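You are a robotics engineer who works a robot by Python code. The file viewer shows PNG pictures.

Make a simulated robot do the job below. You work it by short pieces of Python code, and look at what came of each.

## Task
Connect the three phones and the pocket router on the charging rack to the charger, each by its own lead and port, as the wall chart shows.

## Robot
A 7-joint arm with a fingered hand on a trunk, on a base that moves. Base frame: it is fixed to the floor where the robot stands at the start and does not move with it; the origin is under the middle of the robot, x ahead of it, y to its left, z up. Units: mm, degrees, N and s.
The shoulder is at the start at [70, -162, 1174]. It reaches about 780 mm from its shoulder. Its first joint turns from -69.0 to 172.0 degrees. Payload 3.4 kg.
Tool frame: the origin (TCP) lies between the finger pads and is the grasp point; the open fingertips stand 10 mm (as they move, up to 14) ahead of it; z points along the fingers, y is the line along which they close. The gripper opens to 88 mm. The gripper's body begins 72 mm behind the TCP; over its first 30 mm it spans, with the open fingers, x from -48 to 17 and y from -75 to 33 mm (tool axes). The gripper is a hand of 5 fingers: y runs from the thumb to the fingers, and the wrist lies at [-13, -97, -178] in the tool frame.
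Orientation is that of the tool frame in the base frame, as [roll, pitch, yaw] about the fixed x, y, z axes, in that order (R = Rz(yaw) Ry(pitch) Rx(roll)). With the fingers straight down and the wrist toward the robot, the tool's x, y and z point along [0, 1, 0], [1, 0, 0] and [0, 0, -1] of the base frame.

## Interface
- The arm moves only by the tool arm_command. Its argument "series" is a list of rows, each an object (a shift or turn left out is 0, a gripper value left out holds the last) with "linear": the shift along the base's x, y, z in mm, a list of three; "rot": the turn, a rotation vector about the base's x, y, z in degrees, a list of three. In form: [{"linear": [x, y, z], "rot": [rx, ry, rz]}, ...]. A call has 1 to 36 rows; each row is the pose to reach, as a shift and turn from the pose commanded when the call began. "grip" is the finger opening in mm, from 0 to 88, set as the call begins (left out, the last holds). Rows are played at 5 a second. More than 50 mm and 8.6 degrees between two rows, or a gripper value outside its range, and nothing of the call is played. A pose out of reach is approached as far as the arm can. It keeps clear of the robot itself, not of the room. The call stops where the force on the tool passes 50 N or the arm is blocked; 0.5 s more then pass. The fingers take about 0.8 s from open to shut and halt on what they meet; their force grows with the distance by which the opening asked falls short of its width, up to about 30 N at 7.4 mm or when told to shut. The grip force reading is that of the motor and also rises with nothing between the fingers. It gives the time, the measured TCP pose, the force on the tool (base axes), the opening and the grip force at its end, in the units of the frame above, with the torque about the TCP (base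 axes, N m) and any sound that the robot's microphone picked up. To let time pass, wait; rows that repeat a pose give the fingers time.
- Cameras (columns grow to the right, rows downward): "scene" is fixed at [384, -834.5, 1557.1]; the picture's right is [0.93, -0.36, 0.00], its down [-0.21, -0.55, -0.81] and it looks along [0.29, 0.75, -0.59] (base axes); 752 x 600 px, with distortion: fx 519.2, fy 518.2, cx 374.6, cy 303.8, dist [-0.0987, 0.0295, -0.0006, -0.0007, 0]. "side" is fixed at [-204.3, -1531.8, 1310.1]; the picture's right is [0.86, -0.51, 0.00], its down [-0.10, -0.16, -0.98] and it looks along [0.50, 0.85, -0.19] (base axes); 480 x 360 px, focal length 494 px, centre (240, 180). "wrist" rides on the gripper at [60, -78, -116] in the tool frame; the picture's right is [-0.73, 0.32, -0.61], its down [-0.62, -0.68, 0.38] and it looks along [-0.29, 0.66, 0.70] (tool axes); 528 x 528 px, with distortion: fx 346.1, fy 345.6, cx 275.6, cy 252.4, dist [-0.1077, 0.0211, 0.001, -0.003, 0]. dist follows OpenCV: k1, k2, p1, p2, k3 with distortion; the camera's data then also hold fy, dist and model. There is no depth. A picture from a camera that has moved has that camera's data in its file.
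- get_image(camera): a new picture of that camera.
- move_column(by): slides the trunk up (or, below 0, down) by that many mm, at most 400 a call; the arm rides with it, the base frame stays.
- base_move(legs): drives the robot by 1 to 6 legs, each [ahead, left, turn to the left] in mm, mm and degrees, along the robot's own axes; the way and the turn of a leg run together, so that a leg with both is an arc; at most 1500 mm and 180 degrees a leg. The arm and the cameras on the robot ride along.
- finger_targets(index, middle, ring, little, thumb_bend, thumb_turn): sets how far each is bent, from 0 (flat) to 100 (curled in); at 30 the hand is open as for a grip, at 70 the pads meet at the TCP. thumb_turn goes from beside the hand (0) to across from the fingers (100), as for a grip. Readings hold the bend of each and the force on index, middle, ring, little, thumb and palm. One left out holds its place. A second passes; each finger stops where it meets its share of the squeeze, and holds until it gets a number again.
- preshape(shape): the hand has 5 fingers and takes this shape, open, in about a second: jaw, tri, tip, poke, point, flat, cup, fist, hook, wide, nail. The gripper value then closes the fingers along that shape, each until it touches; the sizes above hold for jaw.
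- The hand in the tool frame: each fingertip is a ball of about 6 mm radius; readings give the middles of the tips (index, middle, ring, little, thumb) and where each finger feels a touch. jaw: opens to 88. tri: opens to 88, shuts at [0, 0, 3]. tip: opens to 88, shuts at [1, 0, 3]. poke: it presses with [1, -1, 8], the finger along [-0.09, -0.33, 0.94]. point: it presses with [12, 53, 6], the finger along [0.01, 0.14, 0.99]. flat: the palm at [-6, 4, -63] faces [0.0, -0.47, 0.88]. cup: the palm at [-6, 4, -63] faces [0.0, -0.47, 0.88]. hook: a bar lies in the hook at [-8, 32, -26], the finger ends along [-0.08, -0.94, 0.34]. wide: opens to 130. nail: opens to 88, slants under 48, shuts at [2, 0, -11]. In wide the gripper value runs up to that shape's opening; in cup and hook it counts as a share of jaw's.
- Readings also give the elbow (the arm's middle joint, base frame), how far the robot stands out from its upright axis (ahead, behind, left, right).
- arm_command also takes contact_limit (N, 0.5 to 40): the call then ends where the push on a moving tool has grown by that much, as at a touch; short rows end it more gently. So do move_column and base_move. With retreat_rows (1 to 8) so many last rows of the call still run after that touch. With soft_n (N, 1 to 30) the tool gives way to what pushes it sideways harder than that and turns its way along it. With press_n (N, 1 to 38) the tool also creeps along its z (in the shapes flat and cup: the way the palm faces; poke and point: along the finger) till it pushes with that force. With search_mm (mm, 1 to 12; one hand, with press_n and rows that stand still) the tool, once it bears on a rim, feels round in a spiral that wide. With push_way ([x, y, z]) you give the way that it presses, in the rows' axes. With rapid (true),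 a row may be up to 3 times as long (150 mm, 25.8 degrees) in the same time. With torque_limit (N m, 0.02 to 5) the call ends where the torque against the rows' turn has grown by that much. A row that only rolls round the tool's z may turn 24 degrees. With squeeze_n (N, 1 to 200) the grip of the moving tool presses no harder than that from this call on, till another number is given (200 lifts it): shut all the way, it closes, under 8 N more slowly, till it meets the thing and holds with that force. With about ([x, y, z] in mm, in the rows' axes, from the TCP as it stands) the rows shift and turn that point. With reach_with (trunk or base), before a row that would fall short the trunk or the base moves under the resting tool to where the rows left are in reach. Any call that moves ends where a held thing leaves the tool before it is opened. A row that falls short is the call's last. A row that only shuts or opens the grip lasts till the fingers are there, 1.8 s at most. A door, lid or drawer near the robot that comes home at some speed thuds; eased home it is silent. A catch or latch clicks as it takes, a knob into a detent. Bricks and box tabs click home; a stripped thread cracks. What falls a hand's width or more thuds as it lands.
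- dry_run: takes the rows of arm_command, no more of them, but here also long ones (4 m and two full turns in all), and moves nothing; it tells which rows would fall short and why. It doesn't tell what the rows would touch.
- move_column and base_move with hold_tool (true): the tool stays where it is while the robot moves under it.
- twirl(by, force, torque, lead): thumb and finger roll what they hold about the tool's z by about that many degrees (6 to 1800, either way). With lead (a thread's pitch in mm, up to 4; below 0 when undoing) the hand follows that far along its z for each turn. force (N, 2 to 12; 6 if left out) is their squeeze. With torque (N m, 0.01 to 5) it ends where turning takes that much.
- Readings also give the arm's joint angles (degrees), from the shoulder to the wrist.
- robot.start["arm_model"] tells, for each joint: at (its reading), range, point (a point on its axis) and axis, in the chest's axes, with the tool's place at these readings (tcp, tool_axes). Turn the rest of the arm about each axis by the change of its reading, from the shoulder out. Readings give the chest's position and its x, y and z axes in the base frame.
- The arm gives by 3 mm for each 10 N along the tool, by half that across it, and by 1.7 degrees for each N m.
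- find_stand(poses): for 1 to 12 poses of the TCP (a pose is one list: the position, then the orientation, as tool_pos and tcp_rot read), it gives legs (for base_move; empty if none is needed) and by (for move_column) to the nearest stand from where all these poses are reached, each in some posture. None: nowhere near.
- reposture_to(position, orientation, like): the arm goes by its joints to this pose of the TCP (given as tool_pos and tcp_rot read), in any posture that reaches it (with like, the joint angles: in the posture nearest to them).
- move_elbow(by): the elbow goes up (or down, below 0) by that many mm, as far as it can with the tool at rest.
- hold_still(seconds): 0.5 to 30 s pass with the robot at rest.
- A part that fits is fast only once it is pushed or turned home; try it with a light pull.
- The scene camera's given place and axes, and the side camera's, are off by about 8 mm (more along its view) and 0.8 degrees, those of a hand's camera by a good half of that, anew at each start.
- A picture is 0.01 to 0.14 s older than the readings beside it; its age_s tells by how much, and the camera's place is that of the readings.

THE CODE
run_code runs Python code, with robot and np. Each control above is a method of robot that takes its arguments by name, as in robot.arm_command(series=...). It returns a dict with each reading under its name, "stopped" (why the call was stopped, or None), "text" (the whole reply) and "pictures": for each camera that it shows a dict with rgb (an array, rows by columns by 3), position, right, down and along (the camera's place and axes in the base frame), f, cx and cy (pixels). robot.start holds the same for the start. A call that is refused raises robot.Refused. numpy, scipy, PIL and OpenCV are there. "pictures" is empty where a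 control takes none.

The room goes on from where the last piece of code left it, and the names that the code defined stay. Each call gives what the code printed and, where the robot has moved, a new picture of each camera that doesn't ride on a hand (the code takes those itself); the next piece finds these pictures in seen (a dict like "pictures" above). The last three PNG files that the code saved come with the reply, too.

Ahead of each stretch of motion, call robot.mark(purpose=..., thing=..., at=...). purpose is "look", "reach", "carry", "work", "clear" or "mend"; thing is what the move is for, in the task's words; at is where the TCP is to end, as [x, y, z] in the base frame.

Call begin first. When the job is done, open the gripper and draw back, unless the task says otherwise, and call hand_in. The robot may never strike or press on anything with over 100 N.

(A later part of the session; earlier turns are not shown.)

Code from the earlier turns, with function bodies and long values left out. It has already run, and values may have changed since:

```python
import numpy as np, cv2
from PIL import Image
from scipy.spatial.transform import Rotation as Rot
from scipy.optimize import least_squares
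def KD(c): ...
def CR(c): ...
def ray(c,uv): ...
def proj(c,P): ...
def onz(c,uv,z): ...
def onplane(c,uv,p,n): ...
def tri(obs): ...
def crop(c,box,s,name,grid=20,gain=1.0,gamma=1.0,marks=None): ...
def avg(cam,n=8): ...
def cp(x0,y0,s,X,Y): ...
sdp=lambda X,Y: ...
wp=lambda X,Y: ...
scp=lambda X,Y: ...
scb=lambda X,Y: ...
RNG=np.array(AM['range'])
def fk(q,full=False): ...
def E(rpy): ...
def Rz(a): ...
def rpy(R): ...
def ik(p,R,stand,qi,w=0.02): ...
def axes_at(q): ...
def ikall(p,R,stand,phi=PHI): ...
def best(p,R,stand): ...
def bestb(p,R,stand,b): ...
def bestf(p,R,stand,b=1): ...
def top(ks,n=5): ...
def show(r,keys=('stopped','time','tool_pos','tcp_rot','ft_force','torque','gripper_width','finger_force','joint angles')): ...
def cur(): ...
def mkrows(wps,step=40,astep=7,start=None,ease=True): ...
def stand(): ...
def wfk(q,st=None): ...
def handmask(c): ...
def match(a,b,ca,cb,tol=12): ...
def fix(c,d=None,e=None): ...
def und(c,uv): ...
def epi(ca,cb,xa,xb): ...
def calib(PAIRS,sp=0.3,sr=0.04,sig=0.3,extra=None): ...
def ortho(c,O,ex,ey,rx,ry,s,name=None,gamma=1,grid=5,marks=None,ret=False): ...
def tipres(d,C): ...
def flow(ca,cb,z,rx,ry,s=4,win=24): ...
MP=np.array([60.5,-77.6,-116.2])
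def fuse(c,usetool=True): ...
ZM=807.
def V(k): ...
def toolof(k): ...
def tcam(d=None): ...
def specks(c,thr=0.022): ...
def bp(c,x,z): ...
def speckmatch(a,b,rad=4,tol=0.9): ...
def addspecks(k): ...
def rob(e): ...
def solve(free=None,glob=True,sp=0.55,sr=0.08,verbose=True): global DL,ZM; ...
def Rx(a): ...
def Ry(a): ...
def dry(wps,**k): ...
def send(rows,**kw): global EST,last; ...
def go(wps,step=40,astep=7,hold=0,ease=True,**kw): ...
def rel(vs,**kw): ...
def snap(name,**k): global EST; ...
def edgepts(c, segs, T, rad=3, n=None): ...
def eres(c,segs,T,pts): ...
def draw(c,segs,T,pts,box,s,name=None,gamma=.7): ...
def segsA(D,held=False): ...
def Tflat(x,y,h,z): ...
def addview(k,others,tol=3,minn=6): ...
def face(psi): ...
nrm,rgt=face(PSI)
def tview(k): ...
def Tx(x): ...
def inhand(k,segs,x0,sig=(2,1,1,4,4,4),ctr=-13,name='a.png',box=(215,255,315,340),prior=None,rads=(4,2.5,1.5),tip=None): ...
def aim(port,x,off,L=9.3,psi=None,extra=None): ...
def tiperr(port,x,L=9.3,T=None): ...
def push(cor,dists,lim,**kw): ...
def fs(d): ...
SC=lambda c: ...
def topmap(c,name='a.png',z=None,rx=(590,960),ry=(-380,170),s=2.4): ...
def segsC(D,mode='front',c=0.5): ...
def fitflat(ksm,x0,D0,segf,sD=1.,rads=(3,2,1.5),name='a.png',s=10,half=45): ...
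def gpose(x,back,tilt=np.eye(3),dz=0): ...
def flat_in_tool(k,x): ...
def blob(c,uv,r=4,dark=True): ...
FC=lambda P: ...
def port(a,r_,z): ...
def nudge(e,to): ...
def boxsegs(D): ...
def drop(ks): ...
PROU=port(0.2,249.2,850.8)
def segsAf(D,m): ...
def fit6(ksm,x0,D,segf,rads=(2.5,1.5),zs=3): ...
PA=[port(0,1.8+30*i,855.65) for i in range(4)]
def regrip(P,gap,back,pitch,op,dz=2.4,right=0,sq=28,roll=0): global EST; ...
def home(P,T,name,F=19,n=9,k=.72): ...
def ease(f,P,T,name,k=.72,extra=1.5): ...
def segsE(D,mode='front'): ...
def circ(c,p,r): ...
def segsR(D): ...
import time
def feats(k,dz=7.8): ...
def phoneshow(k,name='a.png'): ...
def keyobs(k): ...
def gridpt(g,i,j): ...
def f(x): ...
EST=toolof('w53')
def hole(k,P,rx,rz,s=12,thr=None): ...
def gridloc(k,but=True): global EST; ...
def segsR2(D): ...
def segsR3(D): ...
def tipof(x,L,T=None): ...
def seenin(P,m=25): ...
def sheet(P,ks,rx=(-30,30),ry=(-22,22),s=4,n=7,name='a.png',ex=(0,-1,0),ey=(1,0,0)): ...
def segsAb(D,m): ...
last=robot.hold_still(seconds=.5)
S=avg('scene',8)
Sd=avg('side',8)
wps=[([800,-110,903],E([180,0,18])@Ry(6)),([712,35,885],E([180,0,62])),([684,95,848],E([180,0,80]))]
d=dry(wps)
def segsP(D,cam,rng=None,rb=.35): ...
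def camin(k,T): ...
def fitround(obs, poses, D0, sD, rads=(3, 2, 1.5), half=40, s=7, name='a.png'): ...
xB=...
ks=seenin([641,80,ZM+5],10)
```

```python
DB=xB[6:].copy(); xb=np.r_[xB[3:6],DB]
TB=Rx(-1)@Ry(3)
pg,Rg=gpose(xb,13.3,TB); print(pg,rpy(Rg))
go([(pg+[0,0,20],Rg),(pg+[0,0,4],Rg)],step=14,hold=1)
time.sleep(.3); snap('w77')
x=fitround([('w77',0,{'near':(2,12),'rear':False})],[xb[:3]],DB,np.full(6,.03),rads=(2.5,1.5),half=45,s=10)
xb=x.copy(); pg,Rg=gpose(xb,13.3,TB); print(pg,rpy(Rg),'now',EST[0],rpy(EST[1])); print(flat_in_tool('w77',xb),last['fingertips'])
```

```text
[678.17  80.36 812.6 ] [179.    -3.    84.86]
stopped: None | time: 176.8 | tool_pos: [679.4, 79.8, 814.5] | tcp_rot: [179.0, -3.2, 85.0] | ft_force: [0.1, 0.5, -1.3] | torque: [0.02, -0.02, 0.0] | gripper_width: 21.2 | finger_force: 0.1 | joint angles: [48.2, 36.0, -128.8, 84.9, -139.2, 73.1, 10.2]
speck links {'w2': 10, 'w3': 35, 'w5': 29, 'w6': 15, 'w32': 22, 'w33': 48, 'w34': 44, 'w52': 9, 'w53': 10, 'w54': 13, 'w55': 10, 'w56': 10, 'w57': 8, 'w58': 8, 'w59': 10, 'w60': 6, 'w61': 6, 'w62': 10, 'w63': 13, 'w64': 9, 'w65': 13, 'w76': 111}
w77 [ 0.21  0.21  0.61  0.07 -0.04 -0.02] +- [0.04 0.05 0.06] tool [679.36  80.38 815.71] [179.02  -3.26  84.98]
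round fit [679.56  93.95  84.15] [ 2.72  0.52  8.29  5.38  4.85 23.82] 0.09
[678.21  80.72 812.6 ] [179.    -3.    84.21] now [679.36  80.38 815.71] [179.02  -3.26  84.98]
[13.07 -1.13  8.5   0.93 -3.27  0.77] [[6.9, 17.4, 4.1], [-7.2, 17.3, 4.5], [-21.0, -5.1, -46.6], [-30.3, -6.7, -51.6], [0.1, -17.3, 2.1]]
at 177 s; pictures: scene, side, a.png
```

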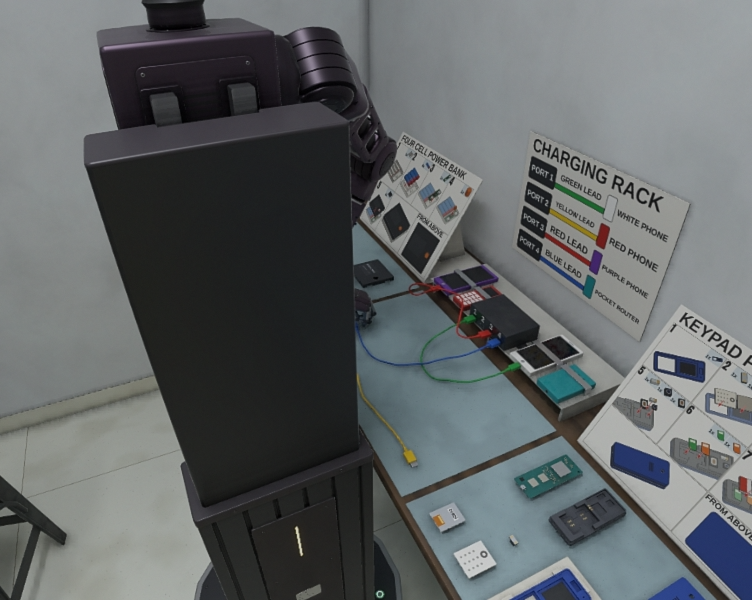

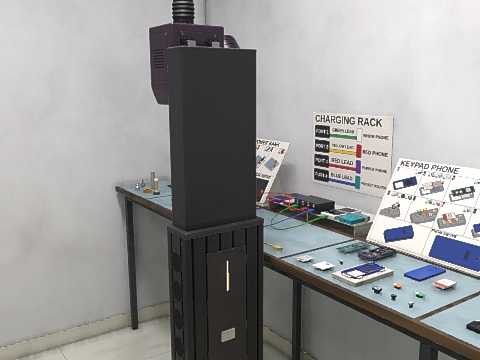

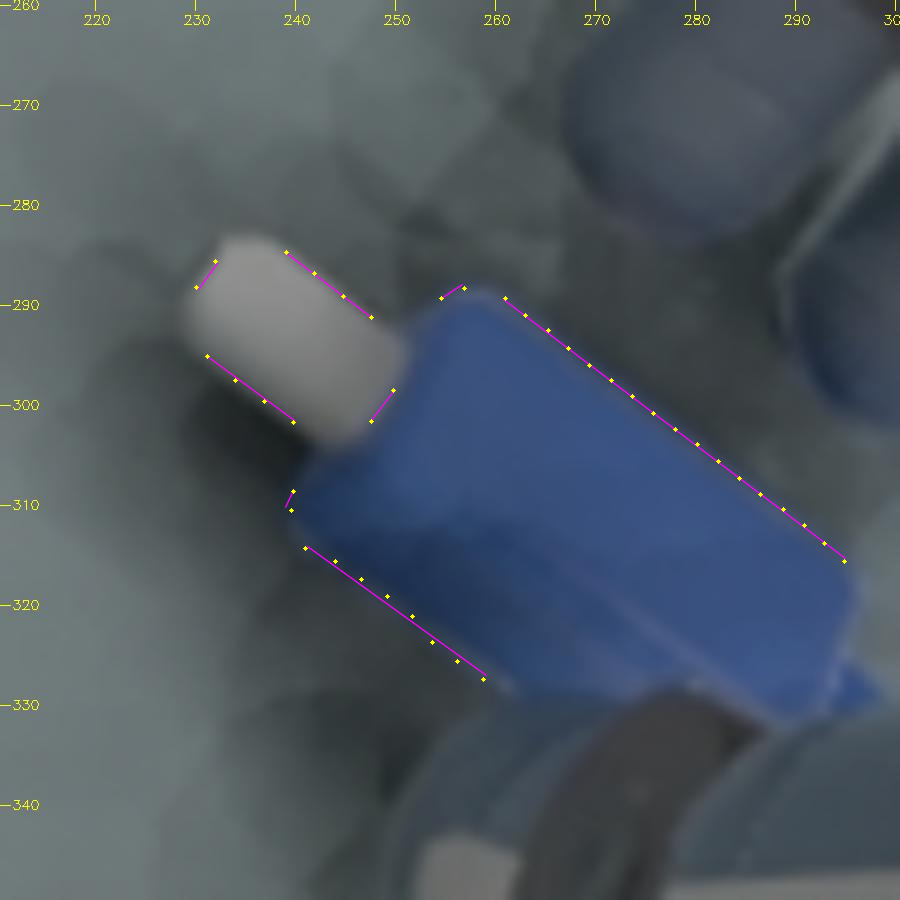

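```python
d=(pg-EST[0]); d[:2]*=.75; d[2]=-2.4
send([{'linear':[float(v) for v in d],'rot':[0,0,-.6]}]*6,grip=0,squeeze_n=17)
print(last['fingertips'],last['finger forces'],last.get('touch'))
time.sleep(.5); snap('w78')
pri=flat_in_tool('w78',xb); print(pri)
HELD={'near':(1.5,6),'far':(11.5,14.5),'rear':False}
def segsPH(D,x,g=HELD):
    T=Tx(x); return segsP(D,T[1].T@(MP-T[0]),g)
xh=inhand('w78',segsPH(DB,pri),pri,tip=DB[2],rads=(3,2,1.5))
```

```text
stopped: None | time: 178.5 | tool_pos: [679.2, 80.8, 811.6] | tcp_rot: [179.2, -3.1, 84.5] | ft_force: [0.8, -0.6, -0.1] | torque: [-0.03, 0.0, -0.02] | gripper_width: 4.7 | finger_force: 17.0 | joint angles: [47.8, 35.7, -128.6, 84.2, -138.8, 72.8, 10.2]
    mean force : [0.28, 0.05, 0.54]
    touch : [[5.6, 3.2, 3.2], [-5.0, 3.4, 2.3], None, None, [-0.7, -7.3, 2.4]]
[[6.1, 6.7, 3.1], [-5.0, 7.3, 3.1], [-20.9, -5.9, -50.0], [-30.1, -6.6, -55.9], [0.2, -11.2, 1.9]] [7.5, 9.1, 0.0, 0.1, 15.8, 0.1] [[5.6, 3.2, 3.2], [-5.0, 3.4, 2.3], None, None, [-0.7, -7.3, 2.4]]
speck links {'w2': 9, 'w3': 37, 'w5': 29, 'w6': 17, 'w32': 26, 'w33': 51, 'w34': 45, 'w52': 9, 'w53': 10, 'w54': 13, 'w55': 9, 'w56': 10, 'w57': 8, 'w58': 8, 'w59': 10, 'w60': 6, 'w61': 6, 'w62': 11, 'w63': 12, 'w64': 9, 'w65': 12, 'w76': 105, 'w77': 123}
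w78 [-0.85 -0.75  0.65  0.05 -0.06 -0.06] +- [0.03 0.05 0.05] tool [678.55  80.01 813.28] [179.15  -3.25  84.49]
[13.64 -0.43  6.11  0.84 -3.25  0.28]
w78 in hand [14.31 -1.17  5.49  2.52 -2.89 -0.54] +- [0.25 0.45 0.66 2.64 1.4  1.02] res 0.15 centre [ 1.33 -1.05  4.83] tip [22.58 -1.25  5.91]
at 179 s; pictures: scene, side, a.png
```

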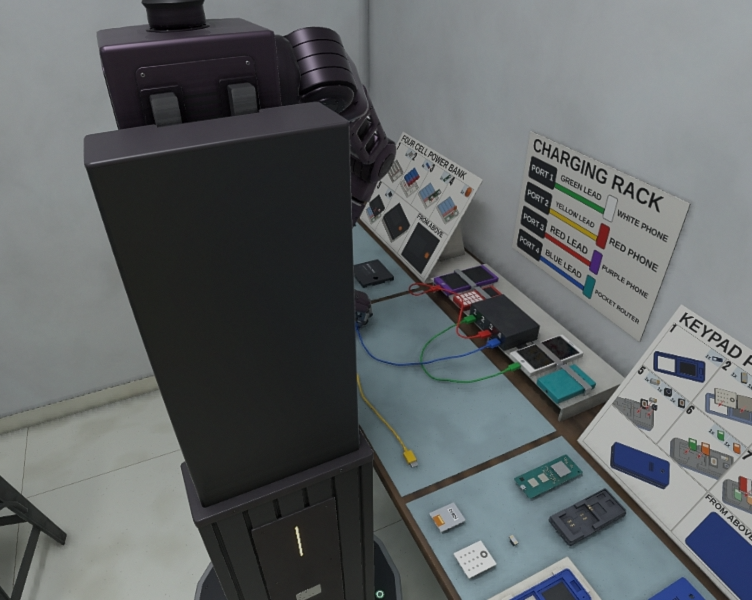

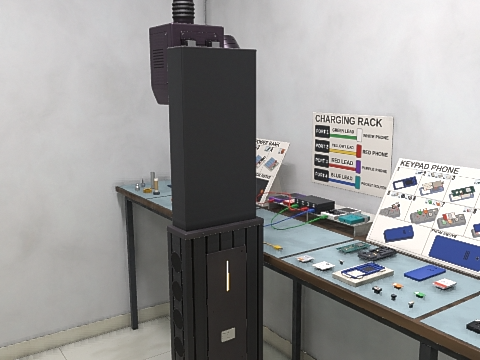

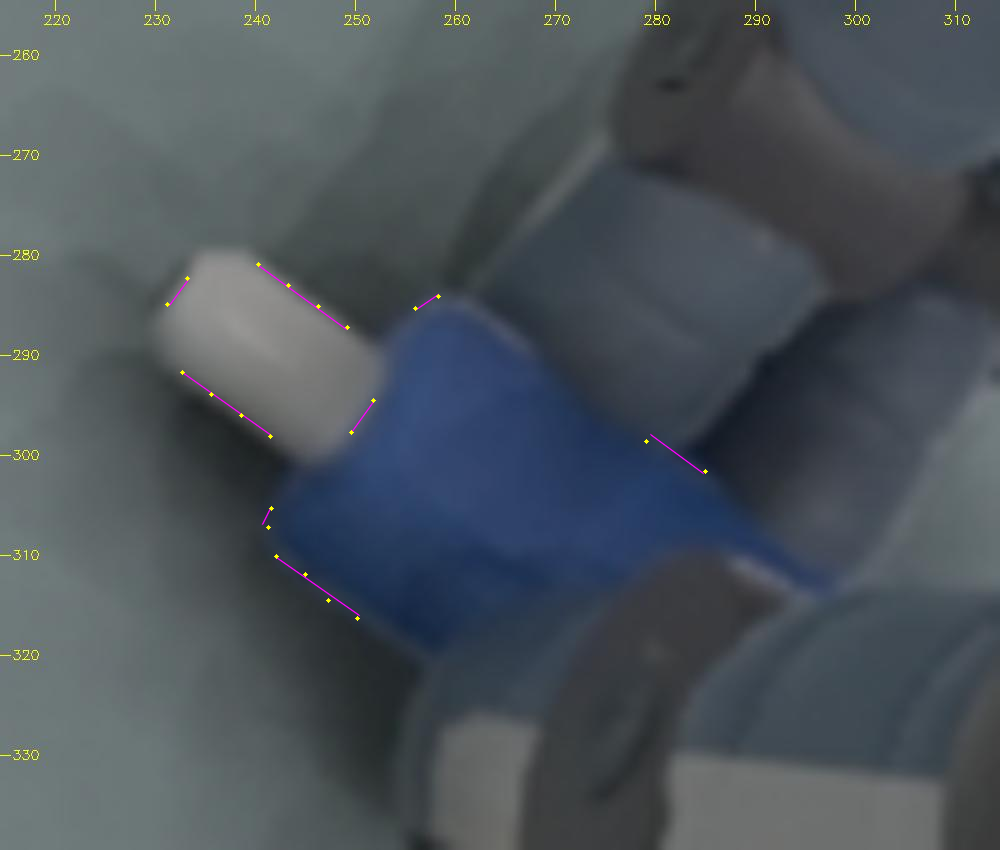

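```python
ks=[k for k in seenin(PROU,8) if FC(V(k)['position'])[0]<-15]; print([(k,np.round(FC(V(k)['position']))) for k in ks])
sheet(PROU,ks,rx=(-35,35),ry=(-12,22),s=7,n=3,ex=rgt,ey=(0,0,1))
```

```text
[('w0', array([-732., -274., 1295.])), ('w3', array([-186., -219., 1028.])), ('w8', array([-122., -118.,  968.])), ('w9', array([-19., -85., 966.])), ('w19', array([-31.,  83., 967.])), ('w32', array([-150., -184.,  998.])), ('w35', array([-25., -21., 970.])), ('w36', array([-24., -18., 967.])), ('w37', array([-146.,  -13.,  925.])), ('w38', array([-147.,  -11.,  921.]))]
at 179 s; pictures: a.png
```

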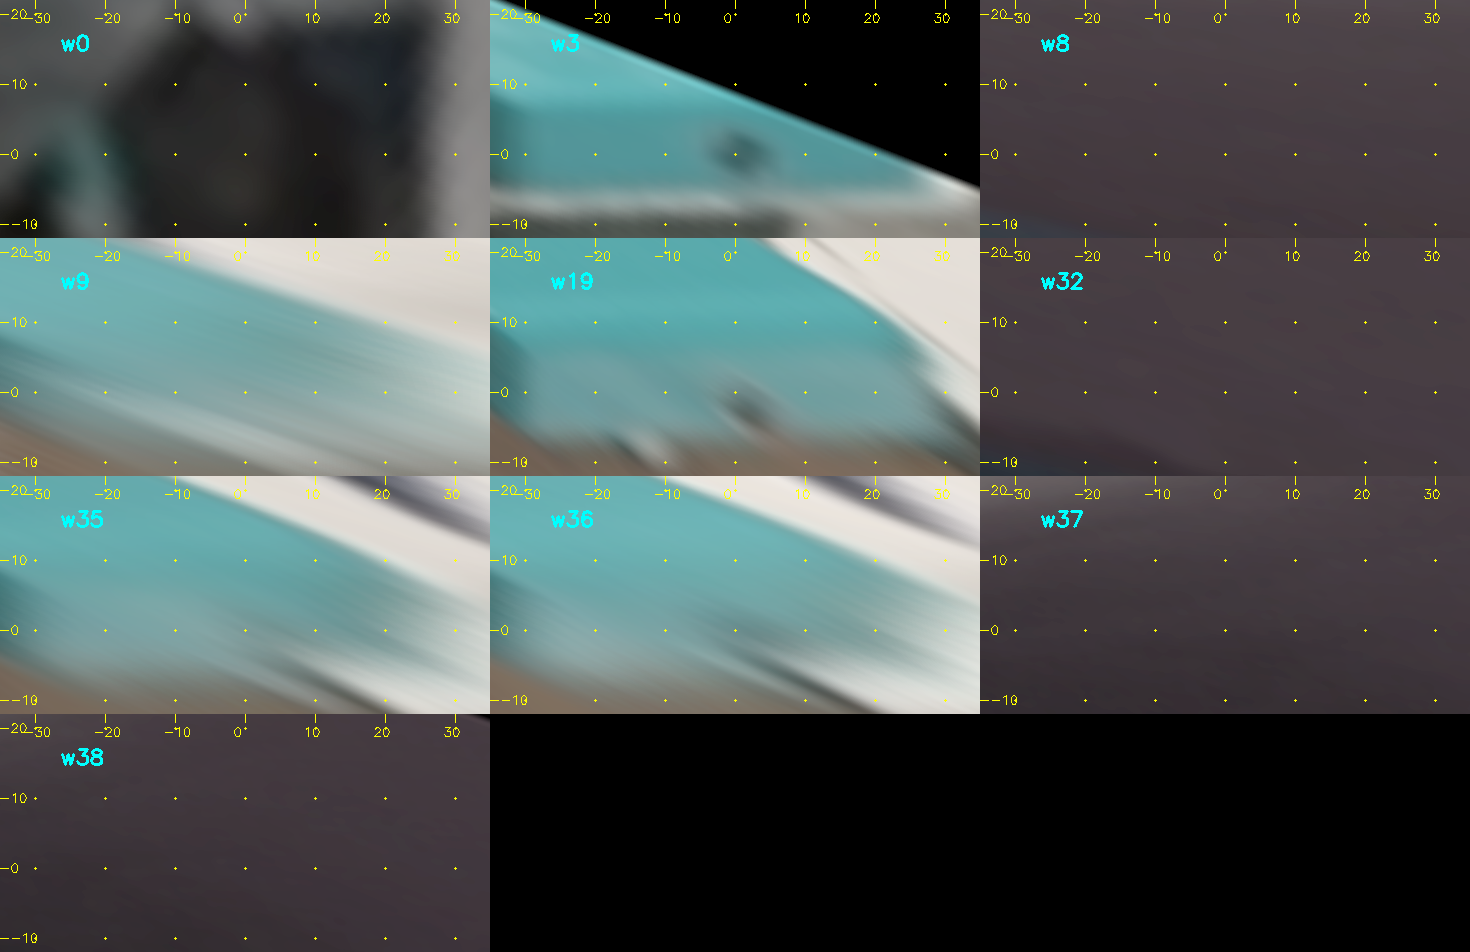

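```python
def camat(p,R):
    c=dict(tview('w78')); C=R@CR(c).T; c.update(position=np.array(p,float)+R@c['position'],right=C[:,0],down=C[:,1],along=C[:,2]); return c
for p,y in [((760,-170,880),40),((775,-215,876),30),((790,-245,872),24),((800,-260,870),18),((815,-280,866),12),((770,-240,872),20),((780,-250,868),30)]:
    c=camat(p,E([180,0,y])@Ry(3)); v=c['position']-PROU; print(p,y,proj(c,PROU),FC(c['position'])-FC(PROU),round(np.linalg.norm(v)),round(np.degrees(np.arcsin(-v@nrm/np.linalg.norm(v)))), round(bestf(np.array(p,float),E([180,0,y]),stand())[0]))
```

```text
(760, -170, 880) 40 [293.49  95.6 ] [-165.27 -232.88  141.25] 319 31 18
(775, -215, 876) 30 [226.02  78.19] [-136.39 -186.19  137.25] 269 31 20
(790, -245, 872) 24 [180.79  82.48] [-113.43 -153.39  133.25] 233 29 20
(800, -260, 870) 18 [146.69  91.92] [ -94.74 -134.86  131.25] 211 27 24
(815, -280, 866) 12 [112.35 118.5 ] [ -71.75 -110.02  127.25] 183 23 30
(770, -240, 872) 20 [152.06  53.57] [-126.58 -157.84  133.25] 242 31 23
(780, -250, 868) 30 [192.96  71.61] [-133.66 -150.94  129.25] 239 34 14
at 179 s; pictures: none, as the robot has not moved
```

```python
p0,R0=EST
wps=[(p0+[1,-4,28],R0),([712,-40,874],E([180,0,62])@Ry(3)),([740,-160,877],E([180,0,40])@Ry(3)),([782,-250,868],E([180,0,26])@Ry(3))]
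d=dry(wps)
if 'every row is in reach' in d['text']:
    robot.mark(purpose='carry',thing='blue lead, round plug to pocket router',at=[float(v) for v in PROU-14*nrm+[0,0,5]])
    go(wps,step=35,hold=1)
    print(last['fingertips'],last['finger forces'],last.get('touch'))
    time.sleep(.3); snap('w79',n=10)
    xh=inhand('w79',segsPH(DB,xh),xh,tip=DB[2],rads=(3,2,1.5))
    crop(V('w79'),(0,0,528,528),2,'b.png',gamma=.7)
    ortho(V('w79'),PROU,rgt,[0,0,1],(-40,40),(-12,15),16,'c.png',gamma=.7)
```

```text
11 rows: every row is in reach
stopped: None | time: 182.3 | tool_pos: [783.0, -248.5, 867.5] | tcp_rot: [-180.0, -2.8, 26.0] | ft_force: [0.2, 0.8, 0.2] | torque: [0.01, -0.02, -0.02] | gripper_width: 0.7 | finger_force: 12.2 | joint angles: [17.7, 66.4, -123.4, 104.6, -148.9, 49.8, 61.2]
    touch : [[7.3, 6.2, 3.9], [-4.2, -1.3, 3.8], None, None, [-0.2, -3.5, 2.6]]
[[9.3, 7.3, 3.7], [-6.3, 1.6, 1.9], [-20.7, -3.5, -55.2], [-31.0, -4.7, -59.2], [0.3, -5.9, 0.8]] [8.1, 8.6, 0.0, 0.0, 9.8, 0.0] [[7.3, 6.2, 3.9], [-4.2, -1.3, 3.8], None, None, [-0.2, -3.5, 2.6]]
speck links {'w8': 7, 'w15': 17, 'w16': 41, 'w17': 40, 'w19': 47, 'w20': 18, 'w35': 18, 'w36': 11, 'w37': 18, 'w38': 24, 'w44': 36, 'w45': 30, 'w46': 31, 'w47': 30, 'w48': 30, 'w49': 34, 'w50': 34, 'w66': 10, 'w67': 10, 'w71': 6, 'w72': 6, 'w73': 9, 'w74': 6, 'w75': 16}
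w79 [-0.29  1.09 -0.1   0.09 -0.06  0.01] +- [0.06 0.05 0.05] tool [ 781.94 -245.95  867.34] [-179.89   -2.91   26.04]
w79 in hand [14.44 -1.39  5.71  3.02 -4.45 -2.11] +- [0.42 0.63 0.93 3.96 2.24 1.44] res 0.15 centre [ 1.49 -0.92  4.7 ] tip [22.69 -1.7   6.36]
at 182 s; pictures: scene, side, a.png, b.png, c.png
```

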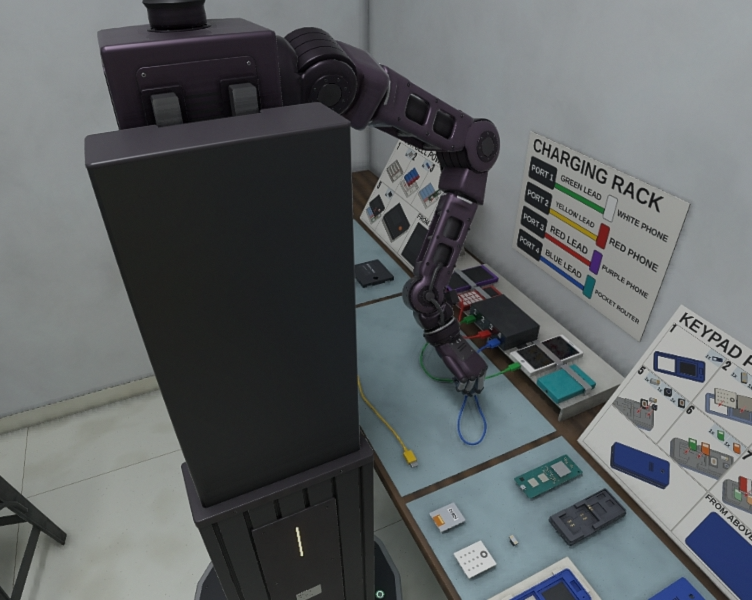

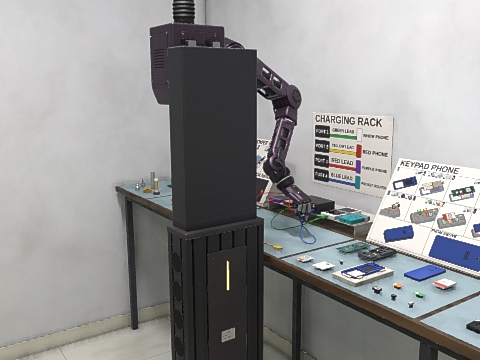

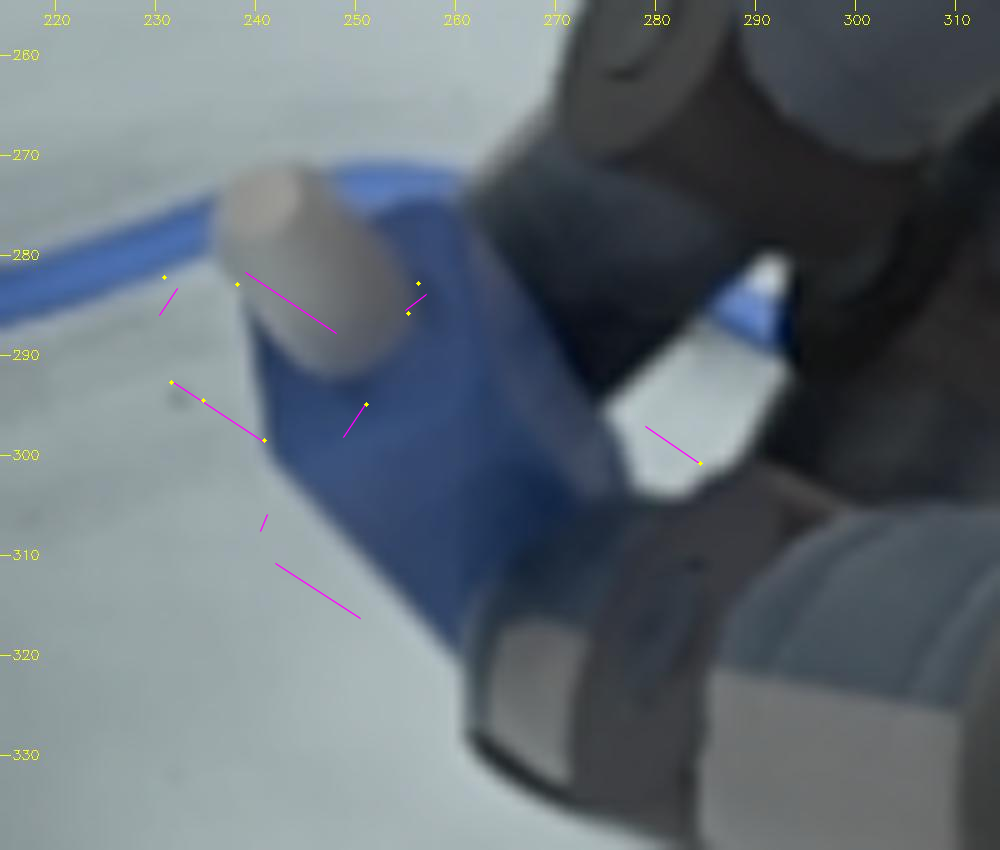

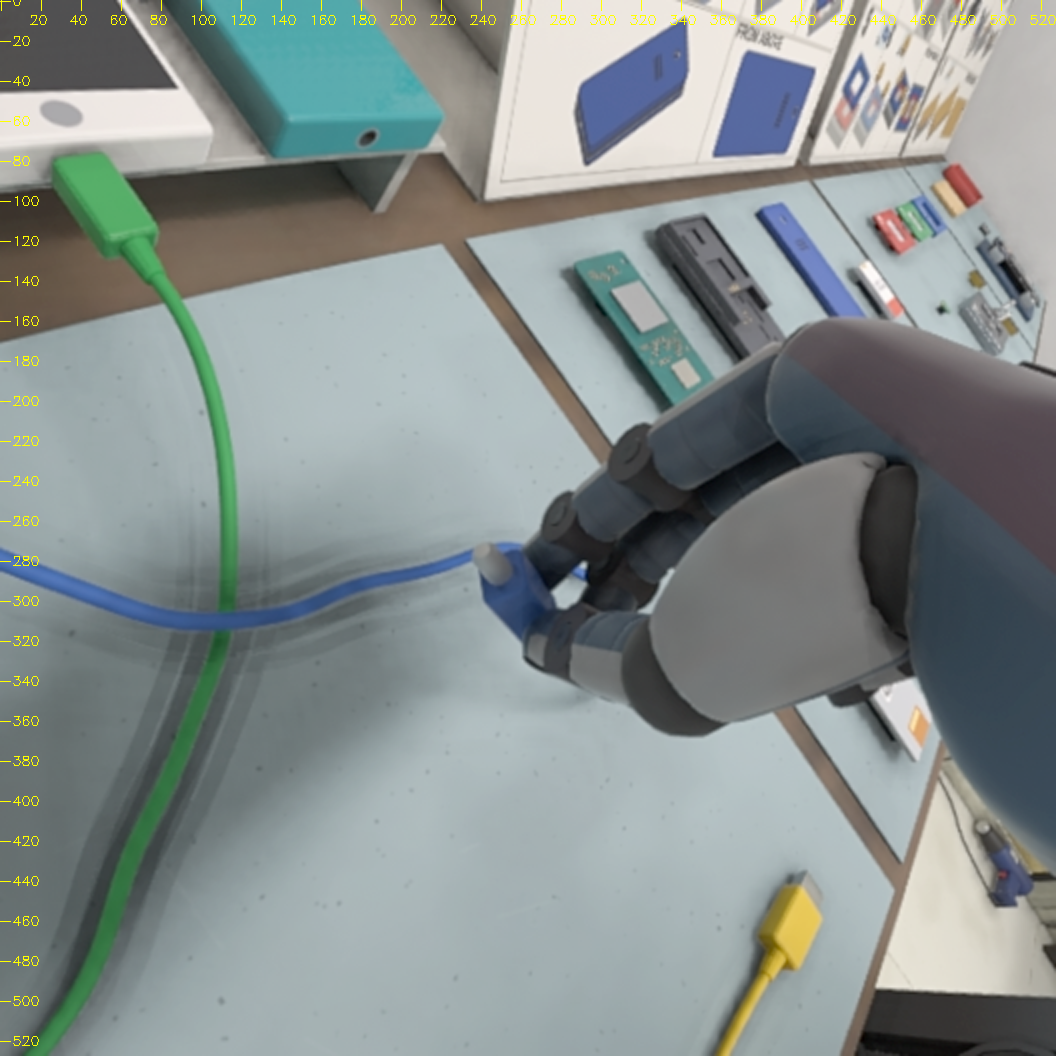

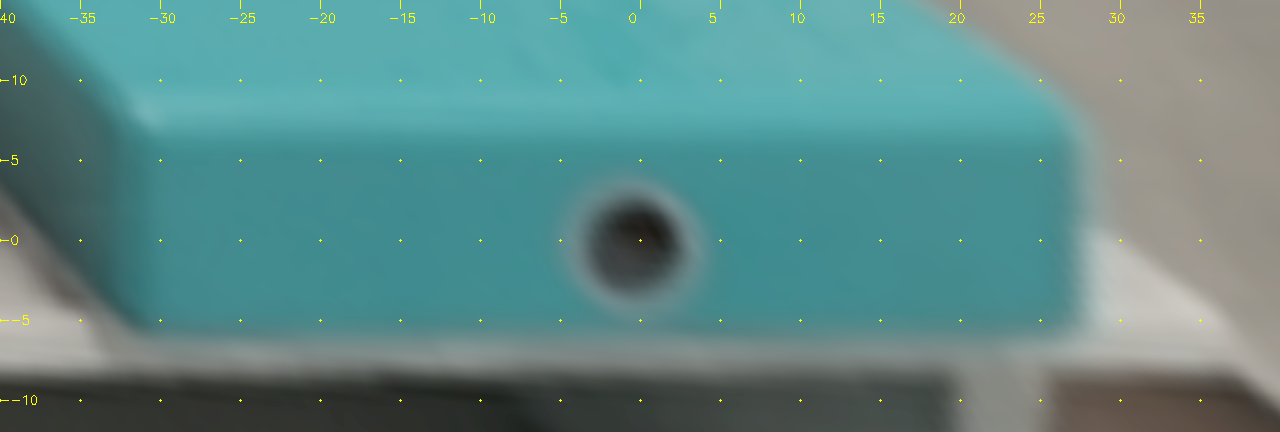

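```python
def drawround(k,x,D,box,s=10,name='a.png',gamma=.55):
    c=tview(k); T=Tx(x); r,ch,L,W,Th,LB=D; sg=boxsegs([0,0,0,W,Th,LB])[:-2]
    for xx,rr in ((0,r),(L,r-ch)):
        t=np.linspace(0,2*np.pi,13); sg+=[((xx,rr*np.cos(a),rr*np.sin(a)),(xx,rr*np.cos(b),rr*np.sin(b))) for a,b in zip(t,t[1:])]
    return draw(c,sg,T,[],box,s,name,gamma=gamma)
c=tview('w79')
def f(x):
    T=Tx(x); P=lambda q:proj(c,T[0]+T[1]@np.array(q,float))
    ctr=T[0]+T[1]@[-11,0,0]
    return np.r_[P([8.29,0,0])-[241.2,274.3],P([0,0,0])-[248.8,285.6],(P([0,-5,4.5])-[239,283])/3,(P([0,5,-4.5])-[260,275.5])/2,(P([0,-5,-4.5])-[243,300])/3,(ctr[1]+.5)/1.]
for roll in (-30,0,30):
    r=least_squares(f,[13,2,0,roll,35,15]); print(r.x,np.round(r.fun,1))
a=drawround('w79',r.x,DB,(220,255,300,340),name=None); crop(c,(220,255,300,340),10,'_t.jpg',10,gamma=.5)
Image.fromarray(np.hstack([a,np.array(Image.open('_t.jpg'))])).save('a.png')
S=avg('scene',8); crop(S,(410,320,530,460),8,'c.png',gamma=.6)
Sd=avg('side',8); crop(Sd,(260,180,350,260),12,'b.png',gamma=.8)
```

```text
[ 19.72  -2.59  -2.32 -34.44  34.49 -16.31] [-0.7 -0.4 -0.3 -1.2 -2.1  1.9  2.2  2.2  1.7 -0.2  0.5]
[ 19.72  -2.59  -2.32 -34.44  34.49 -16.31] [-0.7 -0.4 -0.3 -1.2 -2.1  1.9  2.2  2.2  1.7 -0.2  0.5]
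[ 19.72  -2.59  -2.32 -34.44  34.49 -16.31] [-0.7 -0.4 -0.3 -1.2 -2.1  1.9  2.2  2.2  1.7 -0.2  0.5]
at 182 s; pictures: a.png, c.png, b.png
```

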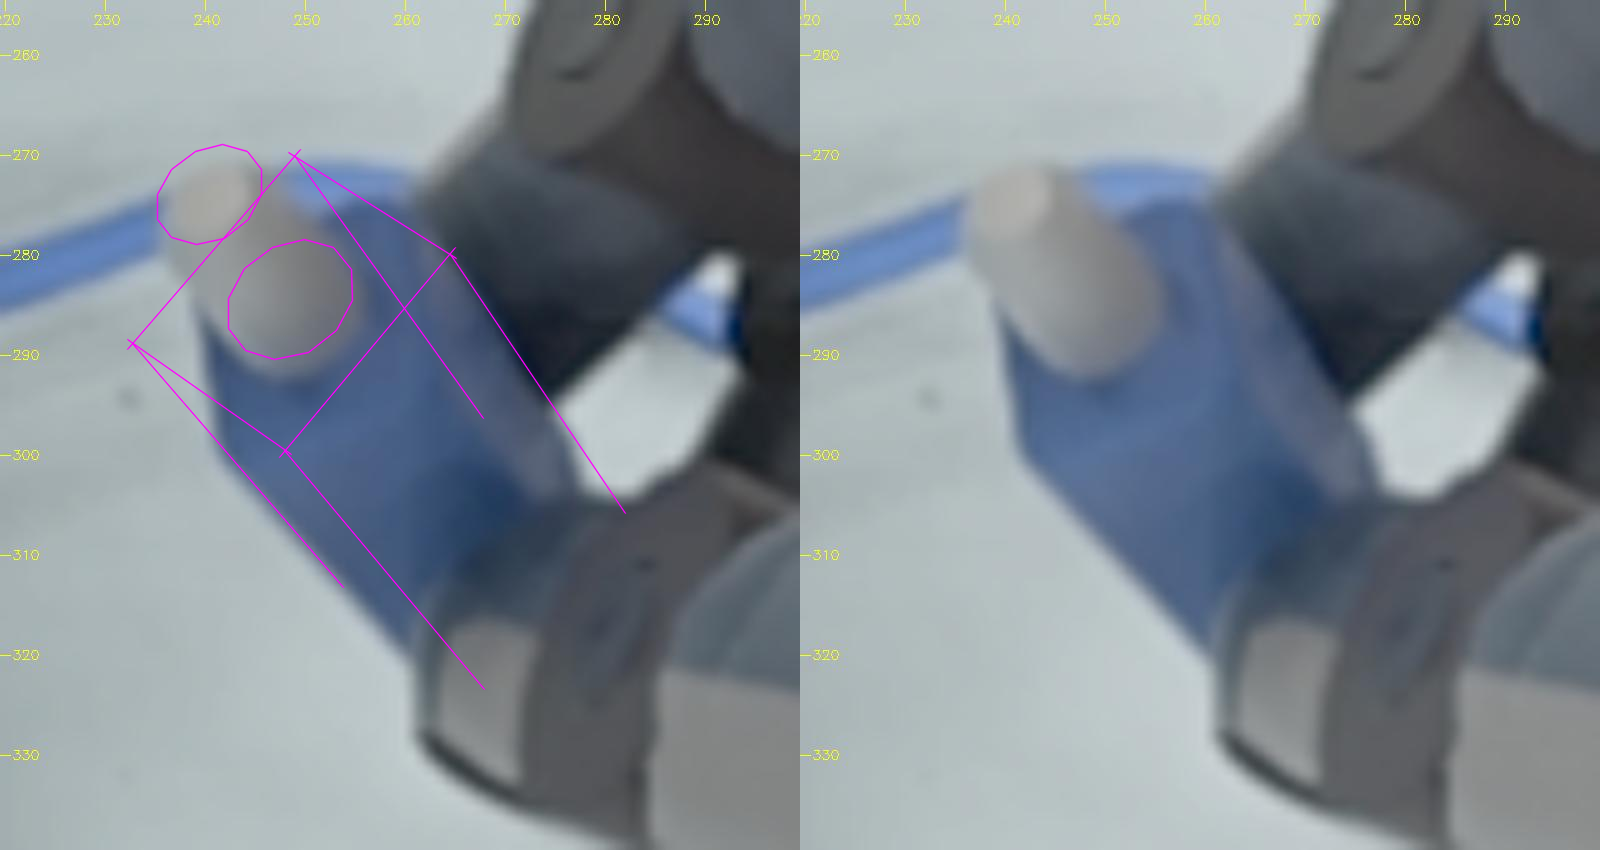

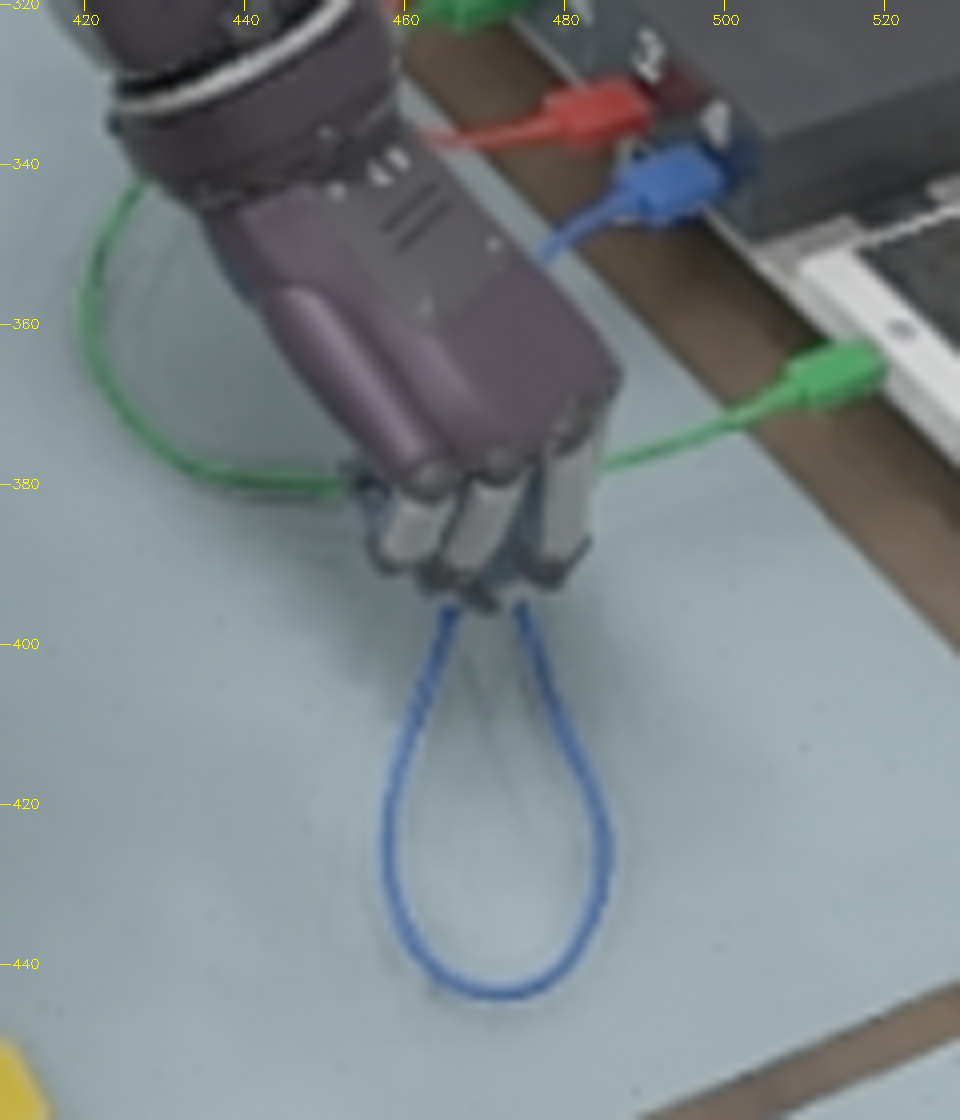

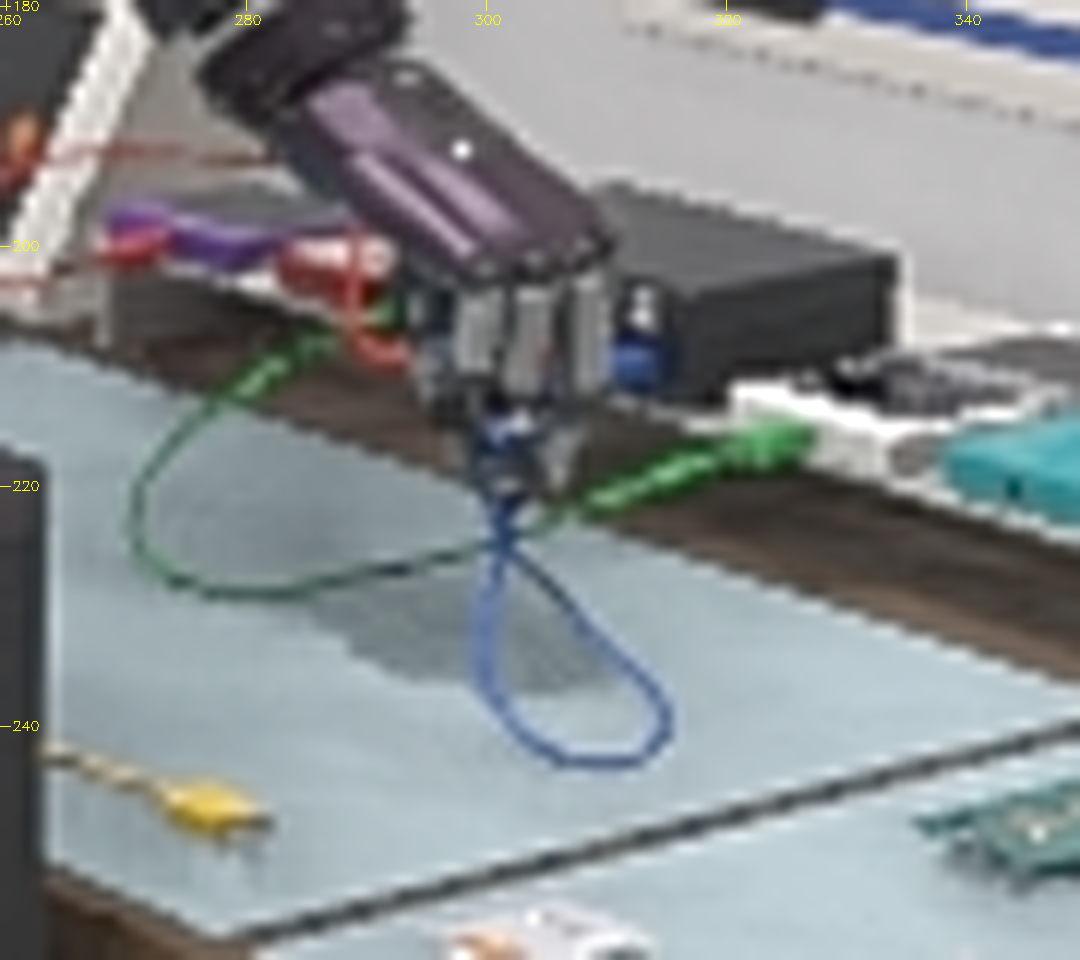

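```python
def bestpos(p,R,st,sgn=1):
    r=ikall(np.array(p,float),R,st)
    if r is None: return -99,None,None
    Q,M,el=r; Q2=Q.reshape(-1,7); m=M.ravel().copy(); el=np.vstack([el]*4)
    m[(Q2[:,4]*sgn<0)|(Q2[:,5]<0)]=-99; i=m.argmax(); return round(m[i],1),np.round(Q2[i]),np.round(el[i])
print(RNG.T); st=stand(); print(st)
for P in [(684,85,812),(675,115,812),(684,85,860)]:
    for yaw in (90,100,110,120,130):
        print(P,yaw,*bestpos(P,E([180,0,yaw]),st))
print('base moved ahead')
for dy in (100,200,300):
    for yaw in (85,95,105):
        s2=(st[0]+dy*np.cos(np.radians(st[2])),st[1]+dy*np.sin(np.radians(st[2])),st[2],st[3]); print(dy,yaw,*bestpos((684,85,812),E([180,0,yaw]),s2))
```

```text
[[ -66.  -23. -147.    2. -164.  -81. -172.]
 [ 170.  147.  147.  144.  164.   81.  172.]]
(410.9, -215.3, 95.3, 1407.2)
(684, 85, 812) 90 14.1 [-10.  -8.  19.  83. 136.  67. -89.] [ 532. -159. 1100.]
(684, 85, 812) 100 17.0 [-14.  -4.  13.  86. 140.  64. -93.] [ 556. -180. 1101.]
(684, 85, 812) 110 20.7 [-17.  -1.  11.  87. 143.  59. -99.] [ 571. -195. 1104.]
(684, 85, 812) 120 18.5 [ -19.   -3.   15.   89.  145.   50. -111.] [ 563. -206. 1106.]
(684, 85, 812) 130 13.0 [ -22.    0.   13.   90.  151.   45. -119.] [ 581. -217. 1110.]
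(675, 115, 812) 90 13.0 [ -5.  -8.  19.  78. 134.  68. -88.] [ 530. -131. 1099.]
(675, 115, 812) 100 16.9 [ -8.  -6.  16.  81. 137.  63. -95.] [ 542. -150. 1099.]
(675, 115, 812) 110 20.6 [-12.  -1.  10.  84. 142.  60. -99.] [ 567. -168. 1099.]
(675, 115, 812) 120 19.9 [ -14.   -3.   14.   85.  144.   52. -111.] [ 560. -179. 1101.]
(675, 115, 812) 130 14.7 [ -15.   -5.   18.   87.  149.   44. -126.] [ 553. -187. 1103.]
(684, 85, 860) 90 8.6 [-11. -13.  22.  97. 136.  72. -99.] [ 512. -170. 1104.]
(684, 85, 860) 100 12.9 [ -15.  -10.   19.   99.  140.   68. -106.] [ 525. -189. 1105.]
(684, 85, 860) 110 15.9 [ -20.   -5.   14.  101.  145.   65. -109.] [ 555. -210. 1107.]
(684, 85, 860) 120 14.8 [ -21.   -7.   18.  102.  149.   57. -122.] [ 545. -219. 1111.]
(684, 85, 860) 130 8.4 [ -25.    2.   11.  103.  156.   55. -122.] [ 592. -236. 1117.]
base moved ahead
100 85 14.1 [-26.  -7.  17.  93. 140.  67. -82.] [ 534. -142. 1118.]
100 95 18.0 [-29.  -5.  14.  95. 141.  62. -86.] [ 547. -158. 1124.]
100 105 20.8 [-32.  -2.  11.  96. 142.  56. -91.] [ 562. -172. 1131.]
200 85 19.5 [-42.  -3.  11.  98. 143.  61. -70.] [ 553. -117. 1159.]
200 95 21.3 [-45.  -0.   9.  98. 141.  56. -73.] [ 567. -128. 1168.]
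200 105 19.7 [-46.  -3.  12.  97. 139.  46. -82.] [ 556. -136. 1174.]
300 85 13.3 [-53.  -9.  18.  95. 139.  45. -67.] [ 521.  -62. 1200.]
300 95 14.0 [-52.  28. -26.  94. 144.  67. -28.] [ 691.  -22. 1216.]
300 105 14.9 [-51.  33. -33.  92. 139.  66. -26.] [ 708.   -9. 1219.]
at 182 s; pictures: none, as the robot has not moved
```

```python
def longrows(wps,start=None):
    p0,R0=start or EST
    return [{'linear':[round(float(v),2) for v in np.array(p,float)-p0],'rot':[round(float(v),3) for v in np.degrees(Rot.from_matrix((E([180,0,R]) if np.isscalar(R) else R)@R0.T).as_rotvec())]} for p,R in wps]
back=[((740,-160,868),42),((712,-40,860),65),((692,85,835),88),((692,85,820),88)]
swing=[((695,75,850),85),((700,50,860),30),((700,30,865),-30),((700,20,865),-90),((695,20,862),-140),((690,30,856),-180),((690,50,850),-215),((690,80,840),-245),((690,90,812),-258)]
sweep=[((688,80,840),-252),((665,10,870),-225),((650,-100,885),-185),((660,-220,885),-140),((710,-325,880),-90),((800,-345,872),-40),((870,-305,860),3.7),((900,-297,856),3.7)]
d=robot.dry_run(series=longrows(back+swing+sweep)); print(d['text']); print({k:v for k,v in d.items() if k not in('text','pictures')})
```

```text
would fall short: row 10, 11, 12, 15, 16, 17 (row 10: joint 3, 5, 6 at its end (1 is at the shoulder); short by 3.0 mm and 65.0 degrees; another posture of the arm reaches the last pose; with reach_with the robot looks for a place from which the rows are in reach)
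fingertips at the last pose, as now bent (base frame): [[910.0, -308.0, 853.0], [893.0, -303.0, 856.0], [879.0, -299.0, 912.0], [869.0, -299.0, 916.0], [900.0, -295.0, 856.0]]
{'stopped': None, 'would fall short': 'row 10, 11, 12, 15, 16, 17 (row 10: joint 3, 5, 6 at its end (1 is at the shoulder); short by 3.0 mm and 65.0 degrees; another posture of the arm reaches the last pose; with reach_with the robot looks for a place from which the rows are in reach)', 'fingertips at the last pose, as now bent (base frame)': [[910.0, -308.0, 853.0], [893.0, -303.0, 856.0], [879.0, -299.0, 912.0], [869.0, -299.0, 916.0], [900.0, -295.0, 856.0]]}
at 182 s; pictures: scene, side
```

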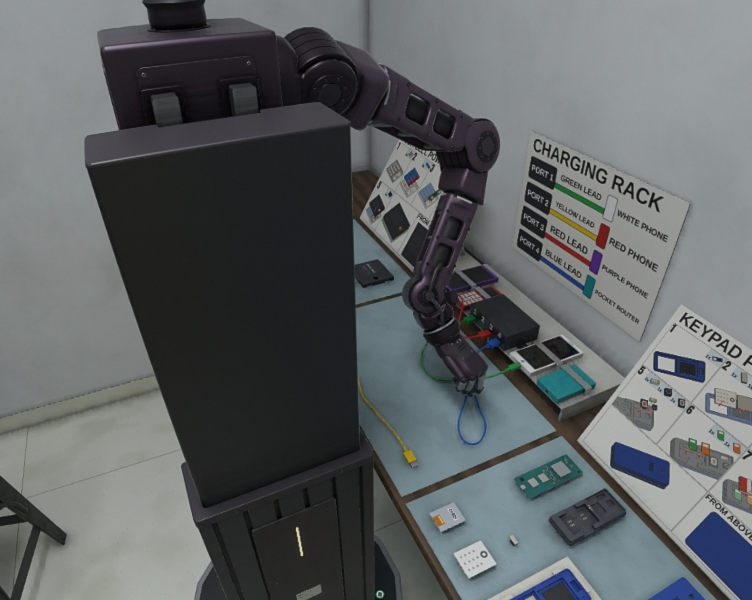

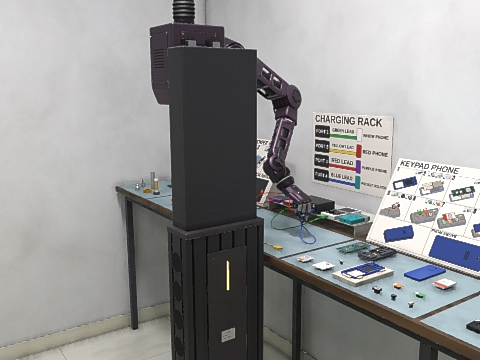

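```python
def branch(p,R,st,s6,j3=(-60,40),elx=570):
    r=ikall(np.array(p,float),R,st)
    if r is None: return -99,None,None
    Q,M,el=r; Q2=Q.reshape(-1,7); m=M.ravel().copy(); el=np.vstack([el]*4)
    m[(Q2[:,5]*s6<0)|(Q2[:,2]<j3[0])|(Q2[:,2]>j3[1])|(el[:,0]<elx)]=-99; i=m.argmax(); return round(m[i],1),np.round(Q2[i]),np.round(el[i])
for p,y in [((690,85,900),105),((690,85,860),105),((690,90,812),102)]+sweep:
    print(p,y,'|',*branch(p,E([180,0,y]),st,1),'|',*branch(p,E([180,0,y]),st,-1)[:2])
```

```text
(690, 85, 900) 105 | 2.3 [ -21.    1.    9.  110.  149.   79. -104.] [ 583. -212. 1109.] | 2.3 [-21.   1.   9. 110. -31. -79.  76.]
(690, 85, 860) 105 | 9.1 [-19.   1.   9. 100. 147.  72. -99.] [ 584. -205. 1107.] | 9.1 [-19.   1.   9. 100. -33. -72.  81.]
(690, 90, 812) 102 | 16.7 [-14.  -1.  11.  85. 143.  64. -93.] [ 572. -179. 1101.] | 16.7 [-14.  -1.  11.  85. -37. -64.  87.]
(688, 80, 840) -252 | 16.5 [ -19.   -1.   11.   96.  145.   65. -101.] [ 571. -207. 1107.] | 16.5 [-19.  -1.  11.  96. -35. -65.  79.]
(665, 10, 870) -225 | 13.2 [-40.  21.  -8. 112. 151.  59. -95.] [ 686. -286. 1168.] | 21.8 [-40.   3.   7. 112. -27. -49.  62.]
(650, -100, 885) -185 | 20.4 [-40.  59. -54. 114. 124.  57. -61.] [ 827. -209. 1260.] | 20.4 [-40.  59. -54. 114. -56. -57. 119.]
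(660, -220, 885) -140 | 12.7 [-53.  62. -53. 100.  77.  39. -54.] [ 838. -227. 1296.] | 12.7 [ -53.   62.  -53.  100. -103.  -39.  126.]
(710, -325, 880) -90 | 10.6 [-55.  64. -53.  84.  21.  28. -40.] [ 841. -226. 1303.] | 4.6 [ -55.   64.  -53.   84. -159.  -28.  140.]
(800, -345, 872) -40 | 18.8 [-47.  68. -56.  79. -47.  23. -13.] [ 850. -194. 1303.] | 4.6 [-47.  68. -56.  79. 133. -23. 167.]
(870, -305, 860) 3.7 | 28.7 [ -37.   70.  -60.   80. -110.   30.   14.] [ 852. -170. 1297.] | 7.5 [-59.  29.  22.  80.  37. -72. 156.]
(900, -297, 856) 3.7 | 27.2 [ -39.   69.  -54.   72. -100.   32.   -1.] [ 850. -175. 1293.] | 10.2 [-55.  33.  22.  72.  40. -71. 152.]
at 182 s; pictures: none, as the robot has not moved
```

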